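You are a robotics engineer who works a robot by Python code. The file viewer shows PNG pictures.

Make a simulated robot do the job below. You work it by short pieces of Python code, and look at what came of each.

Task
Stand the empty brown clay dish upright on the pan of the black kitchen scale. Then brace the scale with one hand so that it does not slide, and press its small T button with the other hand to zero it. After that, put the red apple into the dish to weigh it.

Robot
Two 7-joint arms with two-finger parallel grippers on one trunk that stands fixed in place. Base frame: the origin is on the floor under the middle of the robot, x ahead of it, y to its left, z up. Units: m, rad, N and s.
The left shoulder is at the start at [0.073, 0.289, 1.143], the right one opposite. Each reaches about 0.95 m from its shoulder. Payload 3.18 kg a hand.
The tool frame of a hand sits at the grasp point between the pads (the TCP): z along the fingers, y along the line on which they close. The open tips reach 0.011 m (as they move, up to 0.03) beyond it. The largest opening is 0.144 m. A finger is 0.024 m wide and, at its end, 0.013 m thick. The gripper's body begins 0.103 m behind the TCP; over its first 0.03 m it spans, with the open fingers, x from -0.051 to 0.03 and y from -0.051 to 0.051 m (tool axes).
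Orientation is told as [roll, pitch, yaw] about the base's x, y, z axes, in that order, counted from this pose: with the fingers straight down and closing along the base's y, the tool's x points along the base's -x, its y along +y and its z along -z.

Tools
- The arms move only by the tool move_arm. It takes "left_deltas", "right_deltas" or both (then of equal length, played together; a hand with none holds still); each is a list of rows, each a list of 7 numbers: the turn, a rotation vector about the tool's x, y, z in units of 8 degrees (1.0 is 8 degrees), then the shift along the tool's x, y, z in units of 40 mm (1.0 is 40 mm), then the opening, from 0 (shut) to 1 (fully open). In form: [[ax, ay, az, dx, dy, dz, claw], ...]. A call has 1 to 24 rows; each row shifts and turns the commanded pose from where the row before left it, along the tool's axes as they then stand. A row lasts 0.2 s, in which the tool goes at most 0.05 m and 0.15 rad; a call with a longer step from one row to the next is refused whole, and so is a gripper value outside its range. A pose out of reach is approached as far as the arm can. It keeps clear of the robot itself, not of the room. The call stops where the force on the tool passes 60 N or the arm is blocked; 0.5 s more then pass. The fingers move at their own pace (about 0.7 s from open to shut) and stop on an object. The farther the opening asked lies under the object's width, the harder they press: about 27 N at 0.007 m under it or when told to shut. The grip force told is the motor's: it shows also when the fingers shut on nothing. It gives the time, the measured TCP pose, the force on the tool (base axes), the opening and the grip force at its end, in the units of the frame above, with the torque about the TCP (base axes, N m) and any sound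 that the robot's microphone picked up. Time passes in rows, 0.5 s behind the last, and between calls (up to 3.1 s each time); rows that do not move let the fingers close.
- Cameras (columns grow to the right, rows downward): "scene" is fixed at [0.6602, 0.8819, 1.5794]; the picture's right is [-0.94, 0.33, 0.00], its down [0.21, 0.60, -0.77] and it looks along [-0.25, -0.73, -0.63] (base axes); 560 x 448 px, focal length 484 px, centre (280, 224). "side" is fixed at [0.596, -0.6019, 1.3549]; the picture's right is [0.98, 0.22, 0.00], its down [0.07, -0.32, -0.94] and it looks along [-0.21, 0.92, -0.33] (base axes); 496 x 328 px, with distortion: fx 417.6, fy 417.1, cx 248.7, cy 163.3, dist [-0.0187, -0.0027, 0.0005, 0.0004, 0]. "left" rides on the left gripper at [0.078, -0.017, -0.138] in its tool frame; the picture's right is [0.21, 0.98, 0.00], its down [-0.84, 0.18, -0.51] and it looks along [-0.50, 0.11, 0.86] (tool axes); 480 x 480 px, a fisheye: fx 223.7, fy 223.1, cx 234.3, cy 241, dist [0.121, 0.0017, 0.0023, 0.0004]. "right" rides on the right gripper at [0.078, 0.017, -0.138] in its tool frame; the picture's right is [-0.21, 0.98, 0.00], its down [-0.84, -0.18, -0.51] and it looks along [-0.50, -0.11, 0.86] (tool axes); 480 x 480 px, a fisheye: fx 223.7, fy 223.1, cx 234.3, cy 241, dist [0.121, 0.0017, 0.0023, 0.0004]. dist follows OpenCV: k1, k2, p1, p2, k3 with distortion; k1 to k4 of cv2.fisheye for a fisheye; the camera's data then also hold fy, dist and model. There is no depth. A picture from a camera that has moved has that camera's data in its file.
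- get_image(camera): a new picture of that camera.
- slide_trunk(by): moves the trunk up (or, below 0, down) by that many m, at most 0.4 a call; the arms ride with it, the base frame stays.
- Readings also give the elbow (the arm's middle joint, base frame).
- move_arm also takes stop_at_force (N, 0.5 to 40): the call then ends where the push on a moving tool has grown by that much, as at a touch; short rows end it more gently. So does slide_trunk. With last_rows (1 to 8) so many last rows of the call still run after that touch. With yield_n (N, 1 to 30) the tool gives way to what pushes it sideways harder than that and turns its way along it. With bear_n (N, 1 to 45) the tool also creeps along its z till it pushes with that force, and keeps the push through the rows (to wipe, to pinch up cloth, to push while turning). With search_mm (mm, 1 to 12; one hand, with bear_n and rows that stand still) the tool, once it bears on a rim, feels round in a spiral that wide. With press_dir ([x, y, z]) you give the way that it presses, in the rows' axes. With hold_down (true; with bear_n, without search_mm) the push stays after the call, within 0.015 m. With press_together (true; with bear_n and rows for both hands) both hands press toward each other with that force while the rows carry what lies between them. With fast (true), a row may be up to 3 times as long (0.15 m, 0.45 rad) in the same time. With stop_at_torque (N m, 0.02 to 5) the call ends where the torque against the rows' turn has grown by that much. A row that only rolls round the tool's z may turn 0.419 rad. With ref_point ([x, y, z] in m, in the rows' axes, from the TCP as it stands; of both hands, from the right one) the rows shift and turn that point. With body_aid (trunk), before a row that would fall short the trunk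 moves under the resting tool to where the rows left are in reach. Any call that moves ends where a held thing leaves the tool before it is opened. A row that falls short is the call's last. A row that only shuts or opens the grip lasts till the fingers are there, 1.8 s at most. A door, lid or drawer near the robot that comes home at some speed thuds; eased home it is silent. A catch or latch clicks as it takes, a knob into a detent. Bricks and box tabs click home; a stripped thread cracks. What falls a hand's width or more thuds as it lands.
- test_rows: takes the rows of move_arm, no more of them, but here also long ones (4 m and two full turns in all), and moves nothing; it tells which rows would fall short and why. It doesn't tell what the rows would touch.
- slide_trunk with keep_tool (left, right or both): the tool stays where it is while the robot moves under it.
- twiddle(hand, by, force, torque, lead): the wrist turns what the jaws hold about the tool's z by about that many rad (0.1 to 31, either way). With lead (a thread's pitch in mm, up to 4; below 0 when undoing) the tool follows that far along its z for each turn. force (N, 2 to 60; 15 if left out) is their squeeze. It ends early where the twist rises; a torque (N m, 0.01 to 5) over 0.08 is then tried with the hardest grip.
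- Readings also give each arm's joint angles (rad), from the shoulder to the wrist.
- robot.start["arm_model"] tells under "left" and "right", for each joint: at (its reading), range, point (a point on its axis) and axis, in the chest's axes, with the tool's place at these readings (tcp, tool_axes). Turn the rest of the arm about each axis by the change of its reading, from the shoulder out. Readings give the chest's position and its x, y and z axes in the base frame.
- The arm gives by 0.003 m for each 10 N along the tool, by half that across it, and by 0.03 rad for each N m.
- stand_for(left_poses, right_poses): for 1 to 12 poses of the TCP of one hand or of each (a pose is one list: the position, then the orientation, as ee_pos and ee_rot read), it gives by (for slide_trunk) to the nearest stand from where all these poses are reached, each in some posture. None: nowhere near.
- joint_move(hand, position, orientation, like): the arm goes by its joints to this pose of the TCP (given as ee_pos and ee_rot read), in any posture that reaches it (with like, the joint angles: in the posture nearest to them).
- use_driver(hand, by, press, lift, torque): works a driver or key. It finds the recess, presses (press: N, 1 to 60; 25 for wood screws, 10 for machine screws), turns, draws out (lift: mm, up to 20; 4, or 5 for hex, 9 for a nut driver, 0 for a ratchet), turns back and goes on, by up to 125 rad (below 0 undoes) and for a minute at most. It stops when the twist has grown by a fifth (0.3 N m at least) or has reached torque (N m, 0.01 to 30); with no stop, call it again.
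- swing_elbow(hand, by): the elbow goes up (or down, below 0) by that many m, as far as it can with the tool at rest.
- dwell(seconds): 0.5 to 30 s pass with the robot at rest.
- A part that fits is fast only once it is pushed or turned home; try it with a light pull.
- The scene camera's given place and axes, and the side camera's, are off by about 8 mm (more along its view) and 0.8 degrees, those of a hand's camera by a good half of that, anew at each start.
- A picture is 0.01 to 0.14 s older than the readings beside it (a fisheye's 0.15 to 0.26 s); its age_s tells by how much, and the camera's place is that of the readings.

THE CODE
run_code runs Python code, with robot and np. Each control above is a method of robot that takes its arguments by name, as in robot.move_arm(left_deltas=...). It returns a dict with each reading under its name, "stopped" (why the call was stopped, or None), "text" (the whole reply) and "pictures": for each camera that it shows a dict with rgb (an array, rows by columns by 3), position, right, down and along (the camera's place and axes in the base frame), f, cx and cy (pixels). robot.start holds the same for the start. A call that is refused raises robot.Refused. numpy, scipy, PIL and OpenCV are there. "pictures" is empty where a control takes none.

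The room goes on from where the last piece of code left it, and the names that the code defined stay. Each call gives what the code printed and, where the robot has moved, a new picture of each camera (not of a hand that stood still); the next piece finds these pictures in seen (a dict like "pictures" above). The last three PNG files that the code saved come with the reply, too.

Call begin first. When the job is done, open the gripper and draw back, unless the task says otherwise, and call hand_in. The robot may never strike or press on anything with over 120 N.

Request:
begin()

```text
The code runs in /workdir/runs/start0.
clock: 0.0
left_ee_pos: [0.2433, 0.2417, 1.2044]
left_ee_rot: [-0.002, 0.0, -0.001]
left_wrist_force: [0.4, 0.2, -0.7]
left_ft_torque: [0.02, 0.0, -0.02]
left_grip_width: 0.1438
left_grip_force: 0.1
left_joint angles: [2.25, 0.822, -0.984, 2.248, -1.611, 2.59, -2.417]
left_elbow: [0.2889, 0.5376, 1.2991]
right_ee_pos: [0.4144, -0.0551, 1.2345]
right_ee_rot: [0.0, -0.001, -0.001]
right_wrist_force: [0.2, -0.3, 0.8]
right_ft_torque: [-0.01, 0.0, -0.01]
right_grip_width: 0.1438
right_grip_force: 0.1
right_joint angles: [2.428, 0.302, -1.517, 1.581, -1.662, 2.272, -2.574]
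right_elbow: [0.3318, -0.3683, 1.3848]
trunk travel left (down, up): [-0.225, 0.144]
chest position: [0.0543, -0.0005, 1.1451]
chest axes: [[0.9938, -0.0004, -0.1115], [0.0004, 1.0, 0.0], [0.1115, 0.0, 0.9938]]
at 0 s; pictures: scene, right, left, side
```

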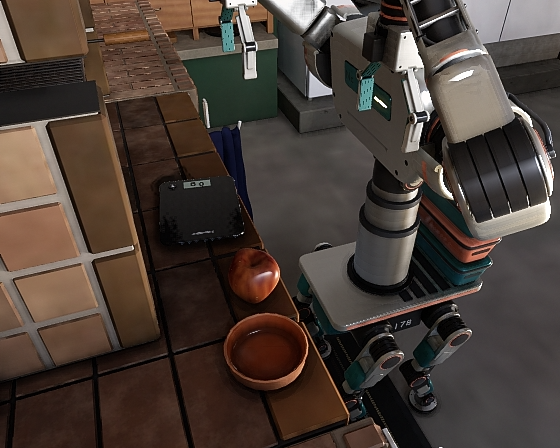

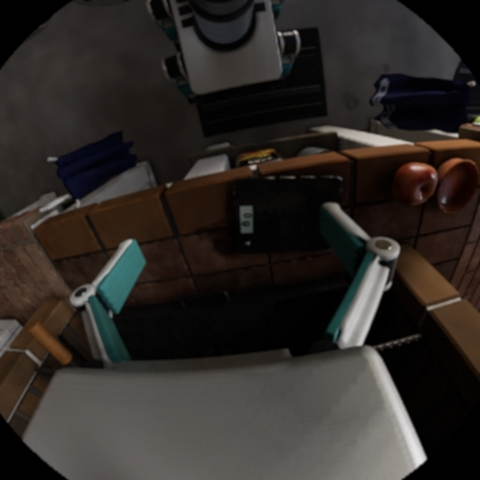

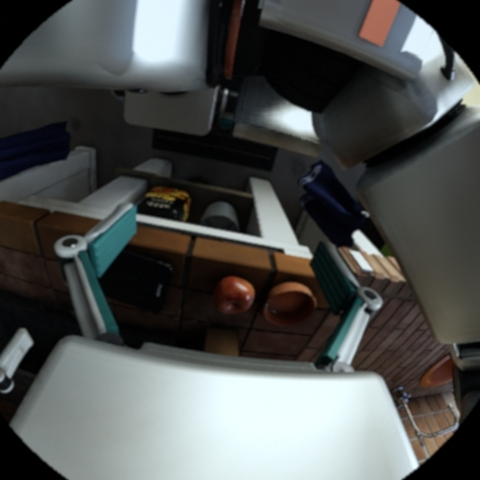

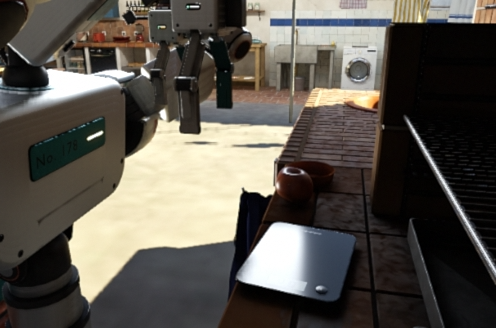

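```python
import numpy as np, cv2
from PIL import Image
S=robot.start
print(S.keys())
for k,p in S['pictures'].items():
    print(k,{a:b for a,b in p.items() if a!='rgb'})
print(S['arm_model'])
def crop(p,box,s,name,gamma=1.0):
    im=p['rgb'] if isinstance(p,dict) else p
    x0,y0,x1,y1=box
    c=im[y0:y1,x0:x1].astype(np.float32)/255
    c=(np.clip(c,0,1)**gamma*255).astype(np.uint8)
    c=cv2.resize(c,None,fx=s,fy=s,interpolation=cv2.INTER_CUBIC)
    Image.fromarray(c).save(name)
crop(S['pictures']['scene'],(130,150,350,410),4,'a.png',0.7)
crop(S['pictures']['side'],(210,140,410,320),5,'b.png',0.7)
crop(S['pictures']['right'],(200,130,480,290),4,'c.png',0.6)
```

```text
dict_keys(['stopped', 'text', 'clock', 'left_ee_pos', 'left_ee_rot', 'left_wrist_force', 'left_ft_torque', 'left_grip_width', 'left_grip_force', 'left_joint angles', 'left_elbow', 'right_ee_pos', 'right_ee_rot', 'right_wrist_force', 'right_ft_torque', 'right_grip_width', 'right_grip_force', 'right_joint angles', 'right_elbow', 'trunk travel left (down, up)', 'chest position', 'chest axes', 'pictures', 'arm_model'])
scene {'position': array([0.6602, 0.8819, 1.5794]), 'right': array([-0.9442,  0.3295,  0.    ]), 'down': array([ 0.209 ,  0.5988, -0.7731]), 'along': array([-0.2547, -0.73  , -0.6343]), 'f': 483.9, 'cx': 280.0, 'cy': 224.0, 'age_s': 0.063}
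right {'position': array([ 0.3379, -0.0388,  1.3713]), 'right': array([2.094e-01, 9.778e-01, 2.000e-04]), 'down': array([ 0.8419, -0.1804,  0.5086]), 'along': array([ 0.4974, -0.1063, -0.861 ]), 'f': 223.7, 'cx': 234.3, 'cy': 241.0, 'fy': 223.1, 'dist': array([0.121 , 0.0017, 0.0023, 0.0004]), 'model': 'fisheye', 'age_s': 0.235}
left {'position': array([0.1648, 0.2242, 1.3429]), 'right': array([-0.2079,  0.9782, -0.0026]), 'down': array([0.8433, 0.1806, 0.5063]), 'along': array([ 0.4957,  0.1031, -0.8624]), 'f': 223.7, 'cx': 234.3, 'cy': 241.0, 'fy': 223.1, 'dist': array([0.121 , 0.0017, 0.0023, 0.0004]), 'model': 'fisheye', 'age_s': 0.222}
side {'position': array([ 0.596 , -0.6019,  1.3549]), 'right': array([0.9757, 0.2193, 0.    ]), 'down': array([ 0.072 , -0.3205, -0.9445]), 'along': array([-0.2071,  0.9215, -0.3284]), 'f': 417.6, 'cx': 248.7, 'cy': 163.3, 'fy': 417.1, 'dist': array([-0.0187, -0.0027,  0.0005,  0.0004,  0.    ]), 'model': 'radial', 'age_s': 0.108}
{'left': {'at': [2.24903, 0.82222, -0.98454, 2.24798, -1.61042, 2.58972, -2.41798], 'range': [[-1.15192, 2.96706], [-0.40143, 2.56563], [-2.56563, 2.56563], [0.03491, 2.51327], [-2.86234, 2.86234], [-2.86234, 2.86234], [-3.00197, 3.00197]], 'point': [[0.02, 0.2156, 0.0], [0.02, 0.2886, 0.0], [0.0779, 0.3686, 0.0466], [0.2169, 0.5376, 0.1809], [0.2074, 0.4474, 0.2466], [0.1543, 0.2416, 0.3304], [0.1604, 0.2415, 0.2757]], 'axis': [[0.0, -1.0, 0.0], [-0.6274, 0.0, 0.7787], [-0.5299, -0.7327, -0.427], [0.8383, -0.3765, -0.3943], [0.2322, 0.9009, -0.3666], [0.5142, 0.6502, 0.5593], [-0.1107, 0.0019, 0.9939]], 'slides': [False, False, False, False, False, False, False], 'tcp': [0.1821, 0.2411, 0.0809], 'tool_axes': [[-0.9939, -0.0005, -0.1107], [-0.0003, 1.0, -0.0019], [0.1107, -0.0019, -0.9939]]}, 'right': {'at':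 [2.42723, 0.30159, -1.51704, 1.58074, -1.66208, 2.27277, -2.57401], 'range': [[-1.15192, 2.96706], [-0.40143, 2.56563], [-2.56563, 2.56563], [0.03491, 2.51327], [-2.86234, 2.86234], [-2.86234, 2.86234], [-3.00197, 3.00197]], 'point': [[0.02, -0.2156, 0.0], [0.02, -0.2886, 0.0], [0.0883, -0.321, 0.0788], [0.2525, -0.3669, 0.2707], [0.288, -0.2731, 0.3205], [0.3217, -0.0546, 0.3781], [0.3278, -0.0546, 0.3234]], 'axis': [[0.0, -1.0, 0.0], [0.7555, 0.0, -0.6551], [0.6255, -0.2971, 0.7214], [-0.7649, -0.0513, 0.6421], [0.1475, 0.9564, 0.2521], [-0.4066, 0.7304, -0.5489], [0.1115, 0.0001, -0.9938]], 'slides': [False, False, False, False, False, False, False], 'tcp': [0.3497, -0.0545, 0.1286], 'tool_axes': [[-0.9938, 0.0004, -0.1115], [0.0004, 1.0, 0.0002], [0.1115, 0.0001, -0.9938]]}}
at 0 s; pictures: a.png, b.png, c.png
```

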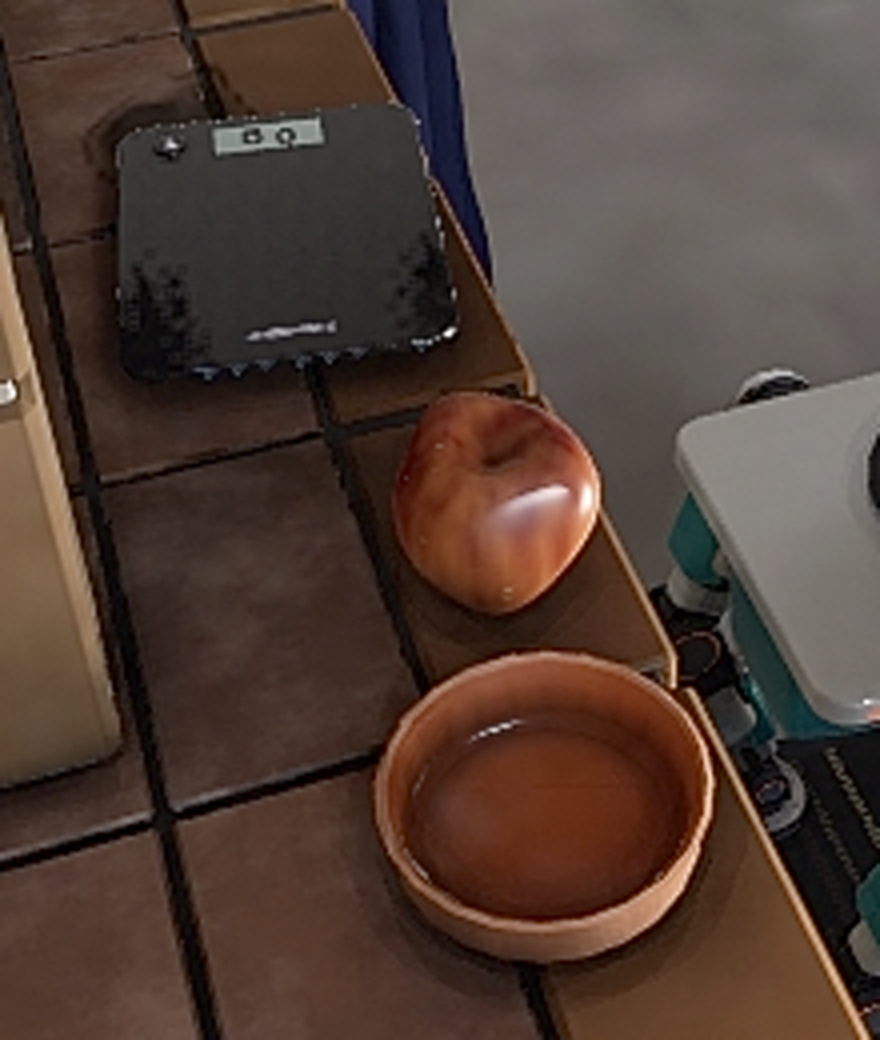

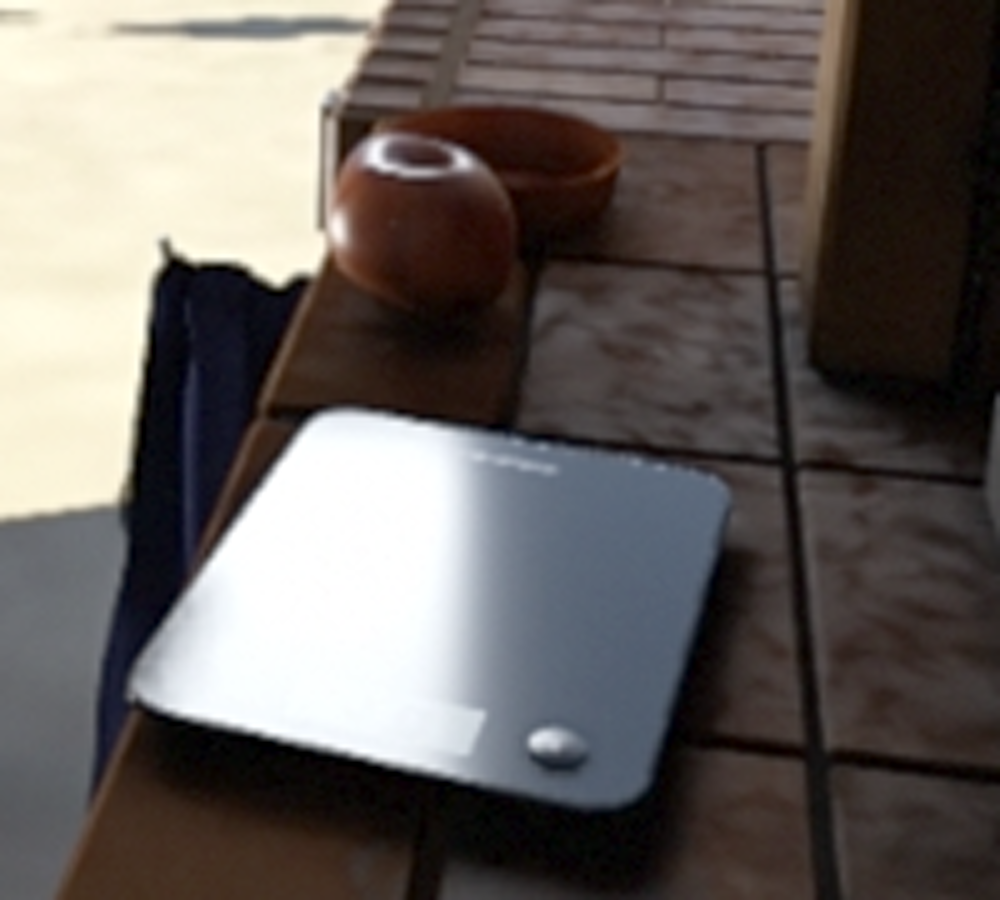

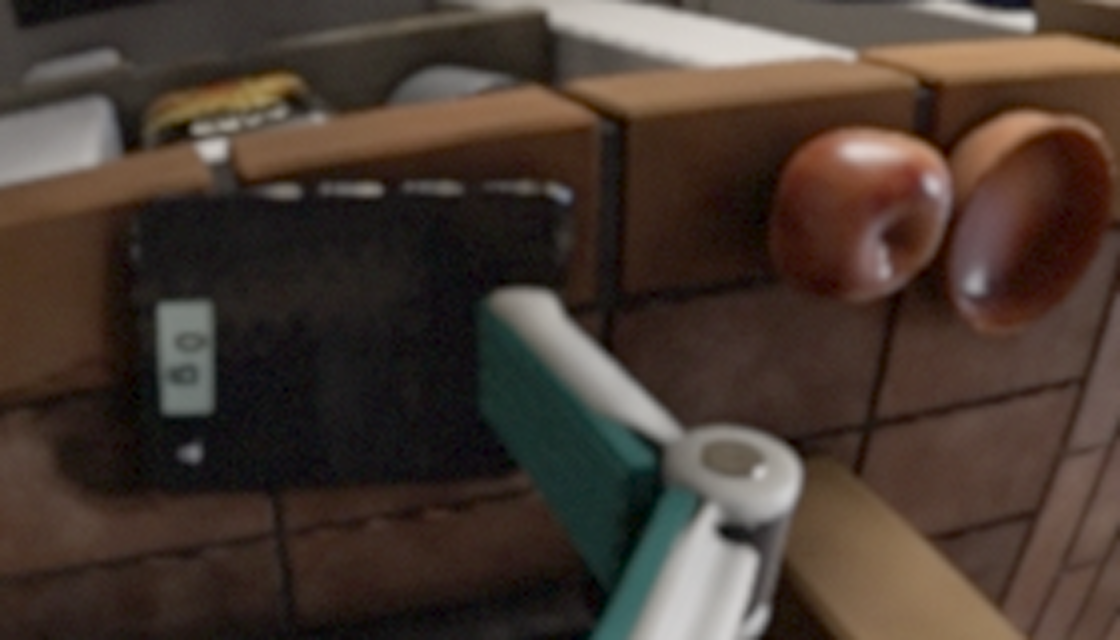

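```python
from scipy.spatial.transform import Rotation as Rot
from scipy.optimize import least_squares
np.set_printoptions(precision=4,suppress=True)
def camR(p): return np.array([p['right'],p['down'],p['along']]).T
def Kof(p): return np.array([[p['f'],0,p['cx']],[0,p.get('fy',p['f']),p['cy']],[0,0,1.]])
def ray(p,uv):
    u,v=uv; x=(u-p['cx'])/p['f']; y=(v-p['cy'])/p.get('fy',p['f'])
    m=p.get('model')
    if m=='fisheye':
        td=np.hypot(x,y); k=p['dist']; t=td
        for _ in range(30):
            f=t*(1+k[0]*t**2+k[1]*t**4+k[2]*t**6+k[3]*t**8)-td
            df=1+3*k[0]*t**2+5*k[1]*t**4+7*k[2]*t**6+9*k[3]*t**8
            t-=f/df
        d=np.array([np.sin(t)*x/max(td,1e-9),np.sin(t)*y/max(td,1e-9),np.cos(t)])
    elif m=='radial':
        q=cv2.undistortPoints(np.array([[[u,v]]],float),Kof(p),np.array(p['dist']))[0,0]
        d=np.array([q[0],q[1],1.])
    else: d=np.array([x,y,1.])
    d=camR(p)@d
    return d/np.linalg.norm(d)
def proj(p,P):
    c=np.linalg.solve(camR(p),np.array(P,float)-p['position']); m=p.get('model')
    if m=='fisheye':
        r=np.hypot(c[0],c[1]); t=np.arctan2(r,c[2]); k=p['dist']
        td=t*(1+k[0]*t**2+k[1]*t**4+k[2]*t**6+k[3]*t**8)
        x,y=td*c[0]/max(r,1e-9),td*c[1]/max(r,1e-9)
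    elif m=='radial':
        x,y=c[0]/c[2],c[1]/c[2]; k1,k2,p1,p2,k3=p['dist']; r2=x*x+y*y
        s=1+k1*r2+k2*r2**2+k3*r2**3
        x,y=x*s+2*p1*x*y+p2*(r2+2*x*x), y*s+p1*(r2+2*y*y)+2*p2*x*y
    else: x,y=c[0]/c[2],c[1]/c[2]
    return np.array([p['cx']+p['f']*x,p['cy']+p.get('fy',p['f'])*y])
def tri(obs):
    A=np.zeros((3,3));b=np.zeros(3)
    for p,uv in obs:
        d=ray(p,uv);M=np.eye(3)-np.outer(d,d);A+=M;b+=M@p['position']
    P=np.linalg.solve(A,b)
    return P,[np.round(proj(p,P)-uv,1) for p,uv in obs]
def onz(p,uv,z):
    d=ray(p,uv); return p['position']+d*(z-p['position'][2])/d[2]
P0=S['pictures']
sc=lambda x,y:(130+(x+.5)/4-.5,150+(y+.5)/4-.5)
sd=lambda x,y:(210+(x+.5)/5-.5,140+(y+.5)/5-.5)
rr=lambda x,y:(200+(x+.5)/4-.5,130+(y+.5)/4-.5)
print('btn',tri([(P0['scene'],sc(170,146)),(P0['side'],sd(557,745)),(P0['right'],rr(190,453))]))
print('apple dimple',tri([(P0['scene'],sc(497,455)),(P0['side'],sd(412,158)),(P0['right'],rr(885,240))]))
print('apple ctr',tri([(P0['scene'],sc(497,500)),(P0['side'],sd(424,222)),(P0['right'],rr(860,213)),(P0['left'],(234,295))]))
print('dish rim ctr',tri([(P0['scene'],sc(543,790)),(P0['side'],sd(497,146)),(P0['left'],(291,305))]))
print('tile x',tri([(P0['scene'],sc(330,432)),(P0['side'],sd(512,435)),(P0['right'],rr(608,310))]))
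print('tile x2',tri([(P0['scene'],sc(90,487)),(P0['side'],sd(787,465))]))
print('pillar corner',tri([(P0['scene'],sc(120,750)),(P0['side'],sd(808,365))]))
crop(P0['left'],(80,190,360,370),4,'a.png',0.6)
crop(P0['scene'],(0,0,560,448),2,'b.png',0.7)
crop(P0['side'],(0,0,496,328),2,'c.png',0.6)
```

```text
btn (array([ 0.5891, -0.055 ,  0.9566]), [array([ 1.3, -3.8]), array([1.9, 5.9]), array([ 4.1, -0.3])])
apple dimple (array([0.504 , 0.3018, 1.0113]), [array([ 0.5, -4.6]), array([3.6, 4.4]), array([ 4.6, -2.9])])
apple ctr (array([0.5053, 0.3008, 0.9832]), [array([ 0.2, -4.3]), array([1.3, 3. ]), array([1.1, 0.1]), array([ 2.6, -0.2])])
dish rim ctr (array([0.5283, 0.4463, 0.9712]), [array([ 2.2, -3.8]), array([1.5, 2.7]), array([2.2, 1.3])])
tile x (array([0.5575, 0.1867, 0.936 ]), [array([ 0., -3.]), array([1.4, 3.7]), array([ 3.4, -1. ])])
tile x2 (array([0.6701, 0.1973, 0.938 ]), [array([ 2.2, -0.3]), array([2. , 0.1])])
pillar corner (array([0.6835, 0.3373, 0.9188]), [array([ 0.2, -0. ]), array([0.1, 0. ])])
at 0 s; pictures: a.png, b.png, c.png
```

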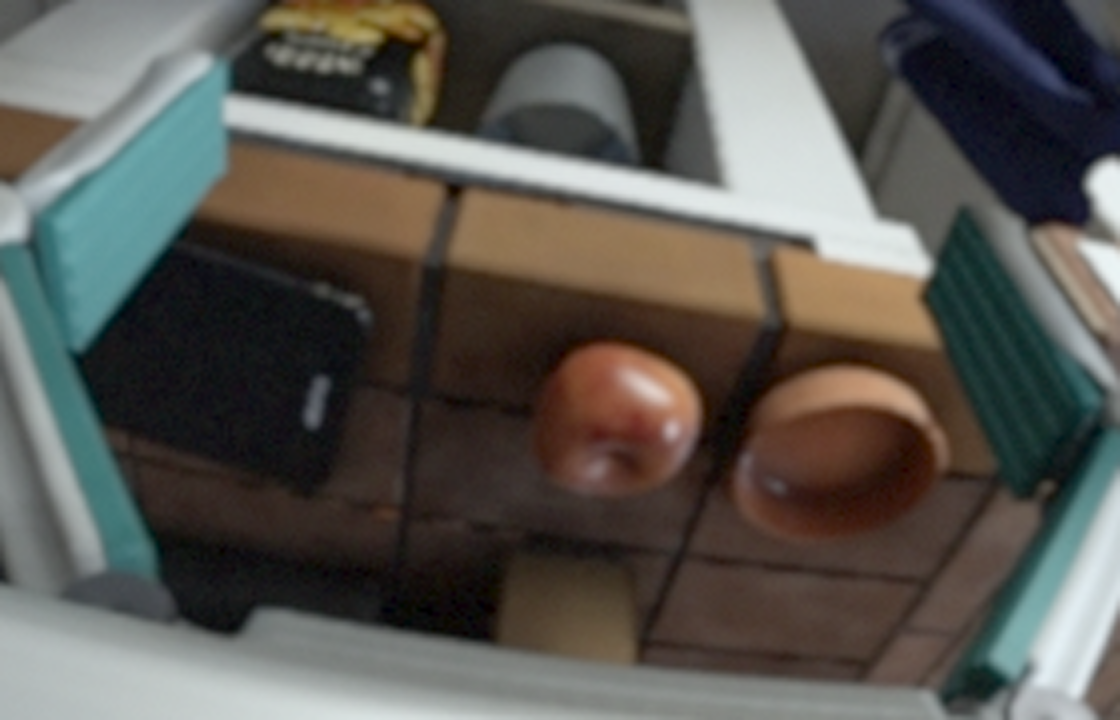

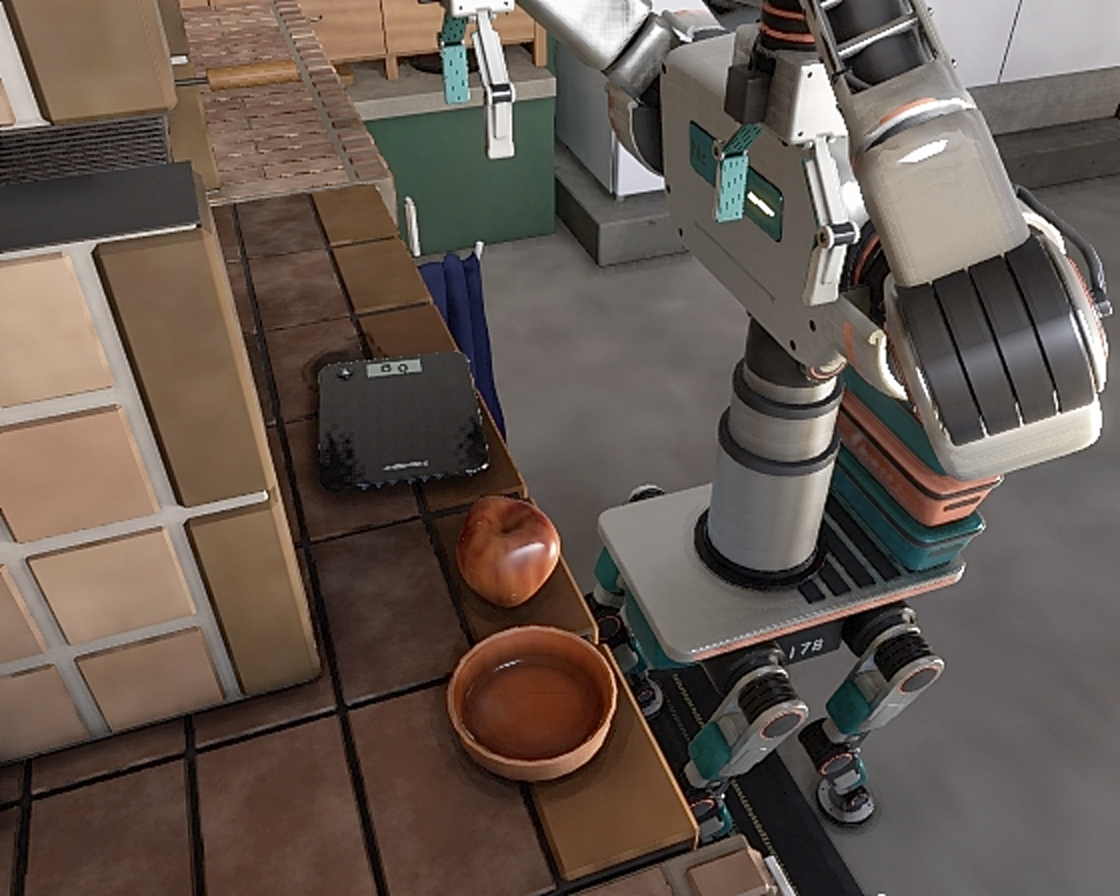

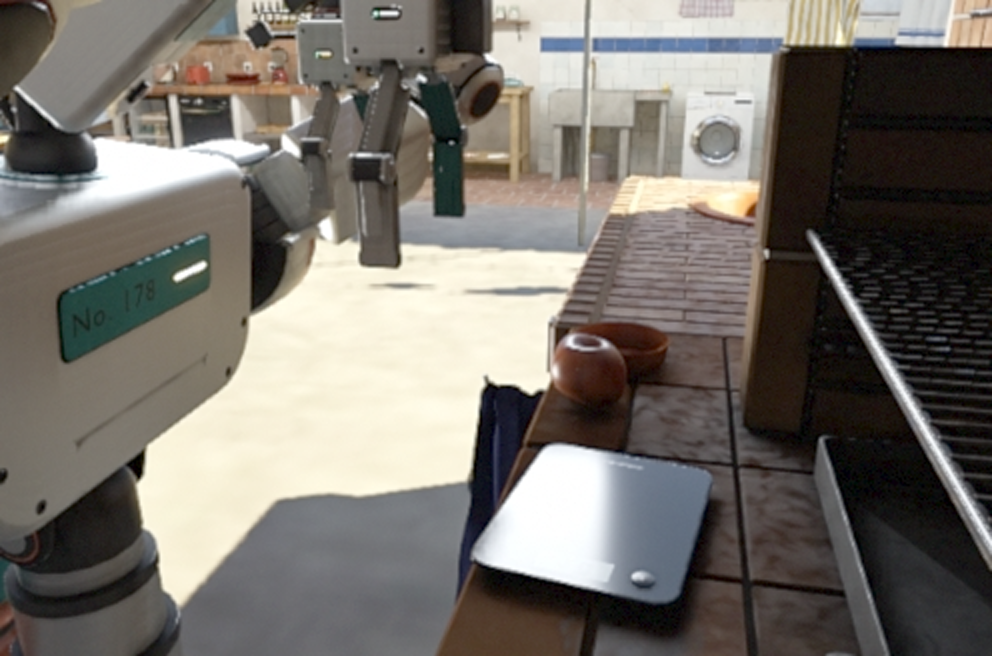

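```python
R0=np.diag([-1.,1,-1])
def Rof(rpy): return Rot.from_euler('xyz',rpy).as_matrix()@R0
def rpyof(R): return Rot.from_matrix(R@R0.T).as_euler('xyz')
ST=dict(S)
def upd(r):
    for k,v in r.items():
        if k not in('pictures',): ST[k]=v
    return r
def pose(h): return np.array(ST[h+'_ee_pos'],float),Rof(ST[h+'_ee_rot'])
CL={'left':1.0,'right':1.0}
def rows_to(p0,Ra,p1,Rb,claw,step=0.03,astep=0.12,n=None):
    rv=Rot.from_matrix(Ra.T@Rb).as_rotvec()
    if n is None: n=int(max(1,np.ceil(np.linalg.norm(p1-p0)/step),np.ceil(np.linalg.norm(rv)/astep)))
    rows=[];R=Ra.copy()
    for i in range(n):
        d=R.T@((p1-p0)/n)
        rows.append(list(rv/n/np.radians(8))+list(d/0.04)+[claw])
        R=R@Rot.from_rotvec(rv/n).as_matrix()
    return [[float(x) for x in r] for r in rows]
def show(r,hs=('left','right')):
    if r.get('stopped'): print('STOPPED',r['stopped'])
    for h in hs:
        if h+'_ee_pos' in r:
            print(h,'pos',r[h+'_ee_pos'],'rot',r[h+'_ee_rot'],'F',r[h+'_wrist_force'],'T',r[h+'_ft_torque'],'w',r[h+'_grip_width'],'gf',r[h+'_grip_force'],'elb',r[h+'_elbow'])
    for l in r['text'].split('\n'):
        if any(w in l.lower() for w in('sound','heard','click','thud','short','microph')): print('>>',l)
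def go(h,p=None,rpy=None,claw=None,step=0.03,astep=0.12,test=False,R=None,quiet=False,**kw):
    p0,Ra=pose(h)
    p1=p0 if p is None else np.array(p,float)
    Rb=R if R is not None else (Ra if rpy is None else Rof(rpy))
    c=CL[h] if claw is None else claw
    rows=rows_to(p0,Ra,p1,Rb,c,step,astep)
    if test:
        r=robot.test_rows(**{h+'_deltas':rows[:24]}); print(r['text']); return r
    CL[h]=c
    while rows:
        r=upd(robot.move_arm(**{h+'_deltas':rows[:24]},**kw)); rows=rows[24:]
        if r['stopped']: break
    if not quiet: show(r,(h,))
    return r
go('left',[0.50,0.44,1.15],[0,0,0],test=True)
go('right',[0.53,0.0,1.12],[0,0,0],test=True)
# pillar / grill geometry
for nm,cam,uv,z in [('pillar base near',P0['scene'],(160,338),0.935),('grill',P0['side'],(405,116),1.15),('tray',P0['side'],(411,219),0.97)]:
    print(nm,onz(cam,uv,z))
print(tri([(P0['scene'],(104,114)),(P0['side'],(388,24))]))
```

```text
left hand would fall short: row 6, 7, 8, 9, 10, 11 (row 6: joint 1, 7 at its end (1 is at the shoulder); short by 0.011 m and 0.0 rad; another posture of the arm reaches the last pose; with body_aid the robot looks for a place from which the rows are in reach)
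every row is in reach
pillar base near [0.6828 0.3526 0.935 ]
grill [0.7359 0.3629 1.15  ]
tray [0.7507 0.214  0.97  ]
(array([0.6811, 0.3775, 1.3448]), [array([0.2, 0. ]), array([ 0.1, -0. ])])
at 0 s; pictures: scene, side
```

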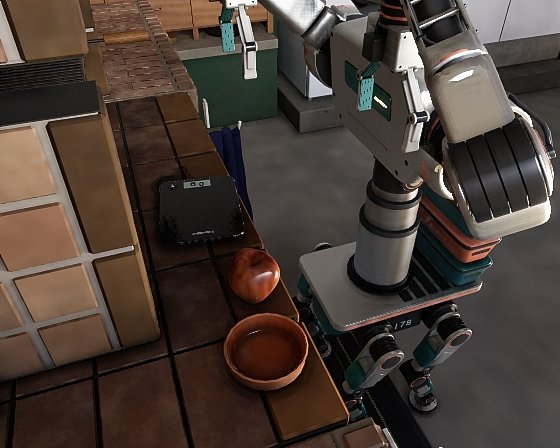

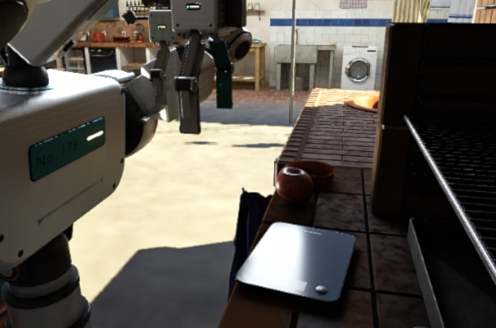

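```python
def test_path(h,wps):
    p0,Ra=pose(h); rows=[]
    for p,rpy in wps:
        p=np.array(p,float);Rb=Rof(rpy)
        rows+=rows_to(p0,Ra,p,Rb,CL[h],n=2); p0,Ra=p,Rb
    r=robot.test_rows(**{h+'_deltas':rows}); return r['text']
for yaw in (30,45,60,90,120):
    y=np.radians(yaw)
    print(yaw,test_path('left',[([0.45,0.40,1.15],[0,0,y]),([0.528,0.446,1.10],[0,0,y]),([0.528,0.446,0.955],[0,0,y]),([0.528,0.446,1.10],[0,0,y]),([0.535,0.05,1.10],[0,0,y]),([0.535,0.05,0.98],[0,0,y])]))
for yaw in (0,-30,-60,-90):
    y=np.radians(yaw)
    print('R',yaw,test_path('right',[([0.53,-0.03,1.12],[0,0,y]),([0.59,-0.055,1.05],[0,0,y]),([0.59,-0.055,0.97],[0,0,y]),([0.5,-0.3,1.15],[0,0,y])]))
```

```text
30 every row is in reach
45 every row is in reach
60 every row is in reach
90 every row is in reach
120 every row is in reach
R 0 every row is in reach
R -30 every row is in reach
R -60 every row is in reach
R -90 every row is in reach
at 0 s; pictures: scene, side
```

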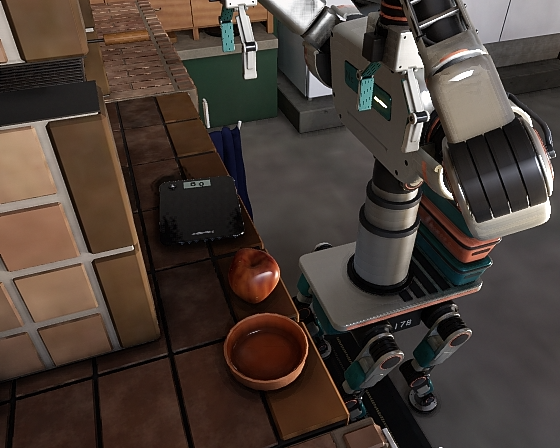

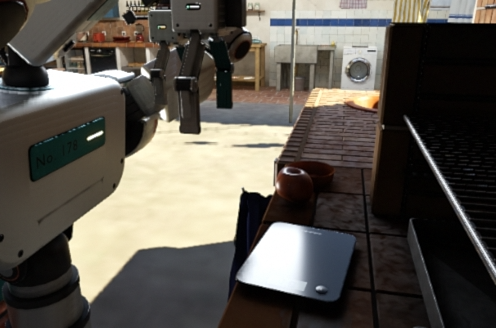

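```python
r=go('left',[0.45,0.40,1.18],[0,0,np.pi/2]); A1=r['pictures']
r=go('left',[0.52,0.44,1.10],[0,0,np.pi/2]); A2=r['pictures']
r=go('right',[0.53,-0.03,1.10],[0,0,-np.pi/2]); A3=r['pictures']
print(A1.keys(),A3.keys())
print(r['text'])
```

```text
left pos [0.4478, 0.3987, 1.1821] rot [0.001, 0.004, 1.57] F [0.2, 0.8, -1.0] T [0.01, -0.01, 0.03] w 0.1438 gf 0.0 elb [0.2137, 0.5934, 1.2824]
left pos [0.5227, 0.4407, 1.1004] rot [0.001, -0.006, 1.572] F [-0.3, 0.3, 0.7] T [0.04, -0.02, 0.02] w 0.1438 gf 0.0 elb [0.2426, 0.5964, 1.2505]
right pos [0.5313, -0.0299, 1.0995] rot [0.0, 0.006, -1.568] F [-0.5, -0.1, 0.4] T [0.02, 0.0, 0.02] w 0.1438 gf 0.1 elb [0.4022, -0.3384, 1.2941]
dict_keys([]) dict_keys([])
clock: 8.1
left_ee_pos: [0.5229, 0.4407, 1.1]
left_ee_rot: [-0.001, -0.006, 1.572]
left_wrist_force: [-0.6, -0.6, -0.4]
left_ft_torque: [-0.01, -0.03, 0.01]
left_grip_width: 0.1438
left_grip_force: 0.1
left_joint angles: [2.279, 1.08, -1.782, 1.665, -2.154, 2.365, -1.859]
left_elbow: [0.2431, 0.5959, 1.2461]
right_ee_pos: [0.5313, -0.0299, 1.0995]
right_ee_rot: [0.0, 0.006, -1.568]
right_wrist_force: [-0.5, -0.1, 0.4]
right_ft_torque: [0.02, 0.0, 0.02]
right_grip_width: 0.1438
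right_grip_force: 0.1
right_joint angles: [2.115, 0.22, -1.574, 1.449, -1.881, 2.105, -1.035]
right_elbow: [0.4022, -0.3384, 1.2941]
right joints allow a turn about the tool's z of: [4.538, -1.92]
trunk travel left (down, up): [-0.225, 0.144]
chest position: [0.053, -0.0002, 1.1439]
chest axes: [[0.9934, 0.0, -0.1143], [0.0, 1.0, 0.0001], [0.1143, -0.0001, 0.9934]]
at 8 s; pictures: scene, right, left, side
```

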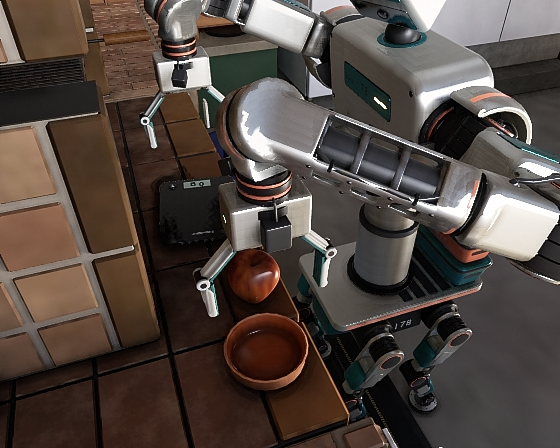

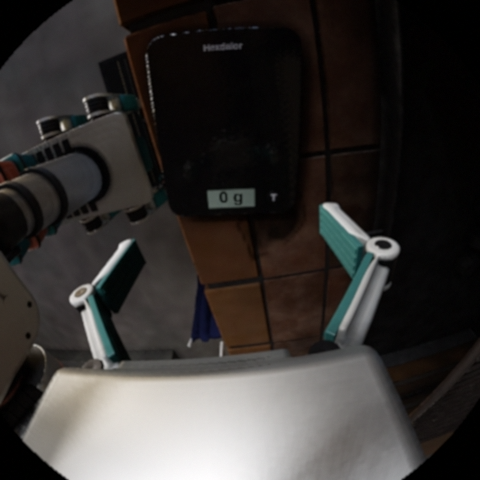

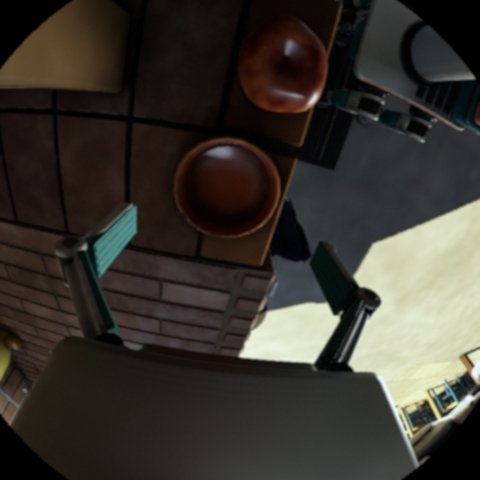

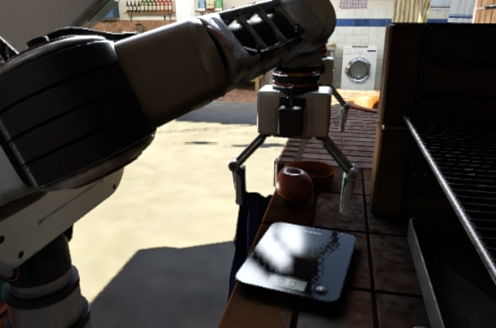

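```python
V1={k:v for k,v in seen.items()}
crop(V1['right'],(130,10,330,240),5,'a.png',0.5)
crop(V1['left'],(160,0,350,270),4,'b.png',0.6)
crop(V1['side'],(210,140,410,320),5,'c.png',0.6)
for k in('left','right'): print({a:b for a,b in V1[k].items() if a!='rgb'})
```

```text
{'position': array([0.5371, 0.3617, 1.2379]), 'right': array([-0.978 , -0.2087, -0.0025]), 'down': array([-0.1804,  0.8393,  0.5128]), 'along': array([-0.1049,  0.5019, -0.8586]), 'f': 223.7, 'cx': 234.3, 'cy': 241.0, 'fy': 223.1, 'dist': array([0.121 , 0.0017, 0.0023, 0.0004]), 'model': 'fisheye', 'age_s': 0.235}
{'position': array([0.5499, 0.0458, 1.2374]), 'right': array([ 0.9784, -0.2067, -0.0007]), 'down': array([-0.1781, -0.845 ,  0.504 ]), 'along': array([-0.1048, -0.493 , -0.8636]), 'f': 223.7, 'cx': 234.3, 'cy': 241.0, 'fy': 223.1, 'dist': array([0.121 , 0.0017, 0.0023, 0.0004]), 'model': 'fisheye', 'age_s': 0.214}
at 8 s; pictures: a.png, b.png, c.png
```

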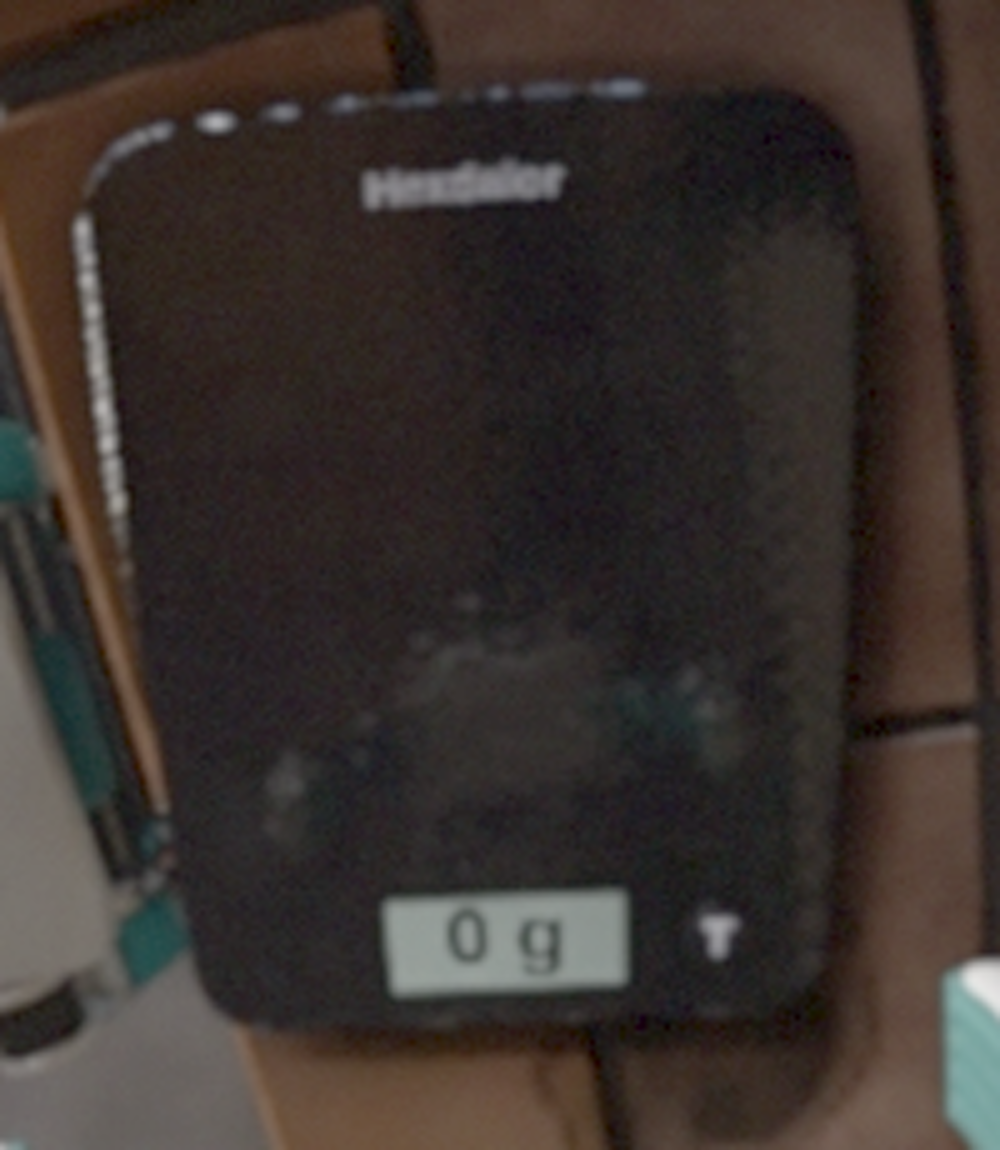

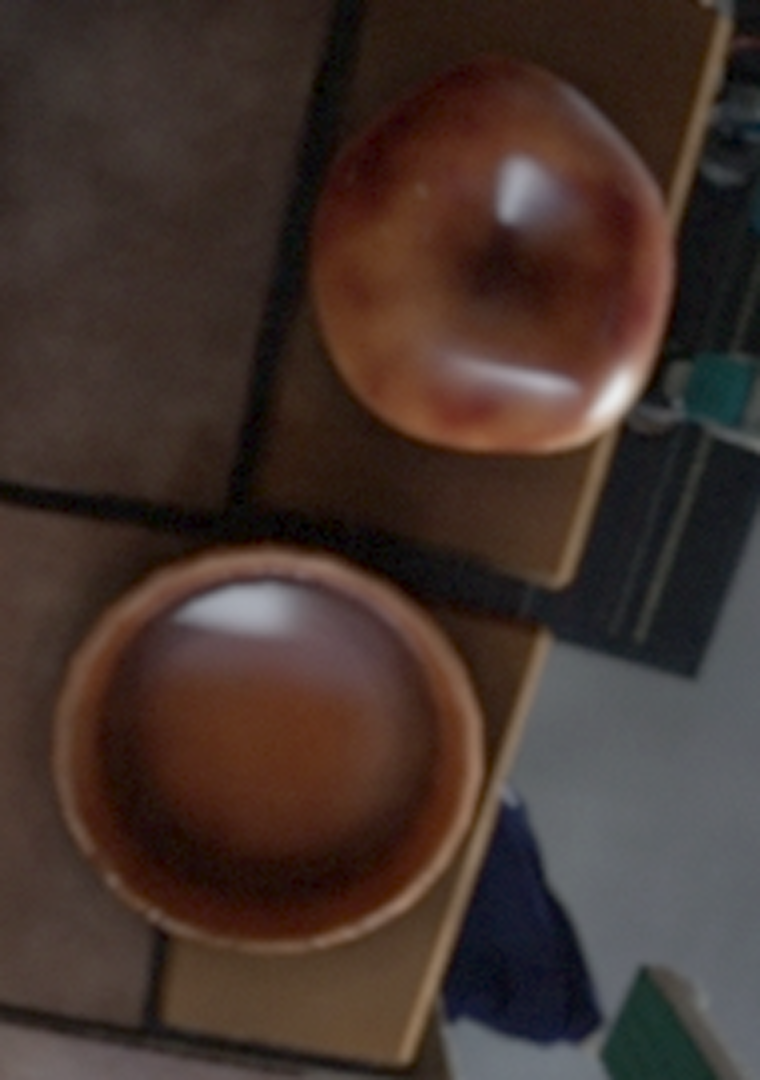

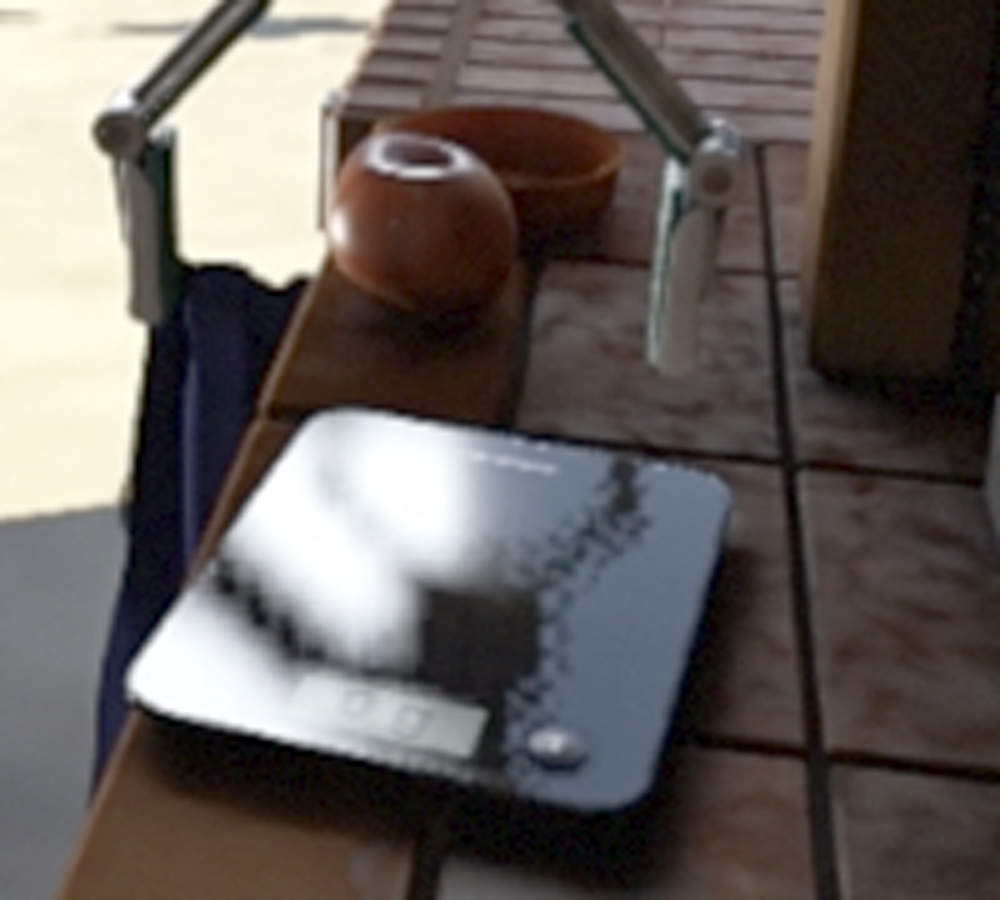

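```python
def snap(h):
    r=robot.get_image(camera=h); return r['pictures'][h]
go('right',[0.53,-0.10,1.06],[0,0,-np.pi/2]); V2r=snap('right')
go('right',[0.56,-0.05,1.06],[0,0,0]); V3r=snap('right')
go('left',[0.53,0.45,1.07],[0,0,np.radians(30)]); V2l=snap('left')
go('left',[0.53,0.50,1.07],[0,0,np.radians(120)]); V3l=snap('left')
def mont(ps,name,s=2,g=0.55):
    ims=[cv2.resize((np.clip(p['rgb']/255.,0,1)**g*255).astype(np.uint8),None,fx=s,fy=s,interpolation=cv2.INTER_CUBIC) for p in ps]
    Image.fromarray(np.hstack(ims)).save(name)
mont([V2r,V3r],'a.png'); mont([V2l,V3l],'b.png')
```

```text
right pos [0.5294, -0.0989, 1.0608] rot [-0.004, -0.001, -1.565] F [-0.7, 0.5, 0.2] T [0.02, -0.02, -0.02] w 0.1438 gf 0.1 elb [0.3949, -0.4032, 1.2698]
right pos [0.5603, -0.0512, 1.0596] rot [-0.006, -0.004, -0.013] F [0.0, -1.0, -0.3] T [0.04, -0.02, -0.02] w 0.1438 gf 0.1 elb [0.4049, -0.3471, 1.2882]
left pos [0.5306, 0.4512, 1.0699] rot [-0.001, 0.001, 0.523] F [-0.3, 0.3, 0.7] T [0.02, -0.01, -0.01] w 0.1438 gf 0.1 elb [0.2331, 0.6014, 1.2498]
left pos [0.5314, 0.4989, 1.0688] rot [0.001, 0.006, 2.096] F [-0.2, 0.8, 0.2] T [0.01, -0.01, -0.04] w 0.1438 gf 0.0 elb [0.2274, 0.6086, 1.2242]
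at 18 s; pictures: scene, right, left, side, a.png, b.png
```

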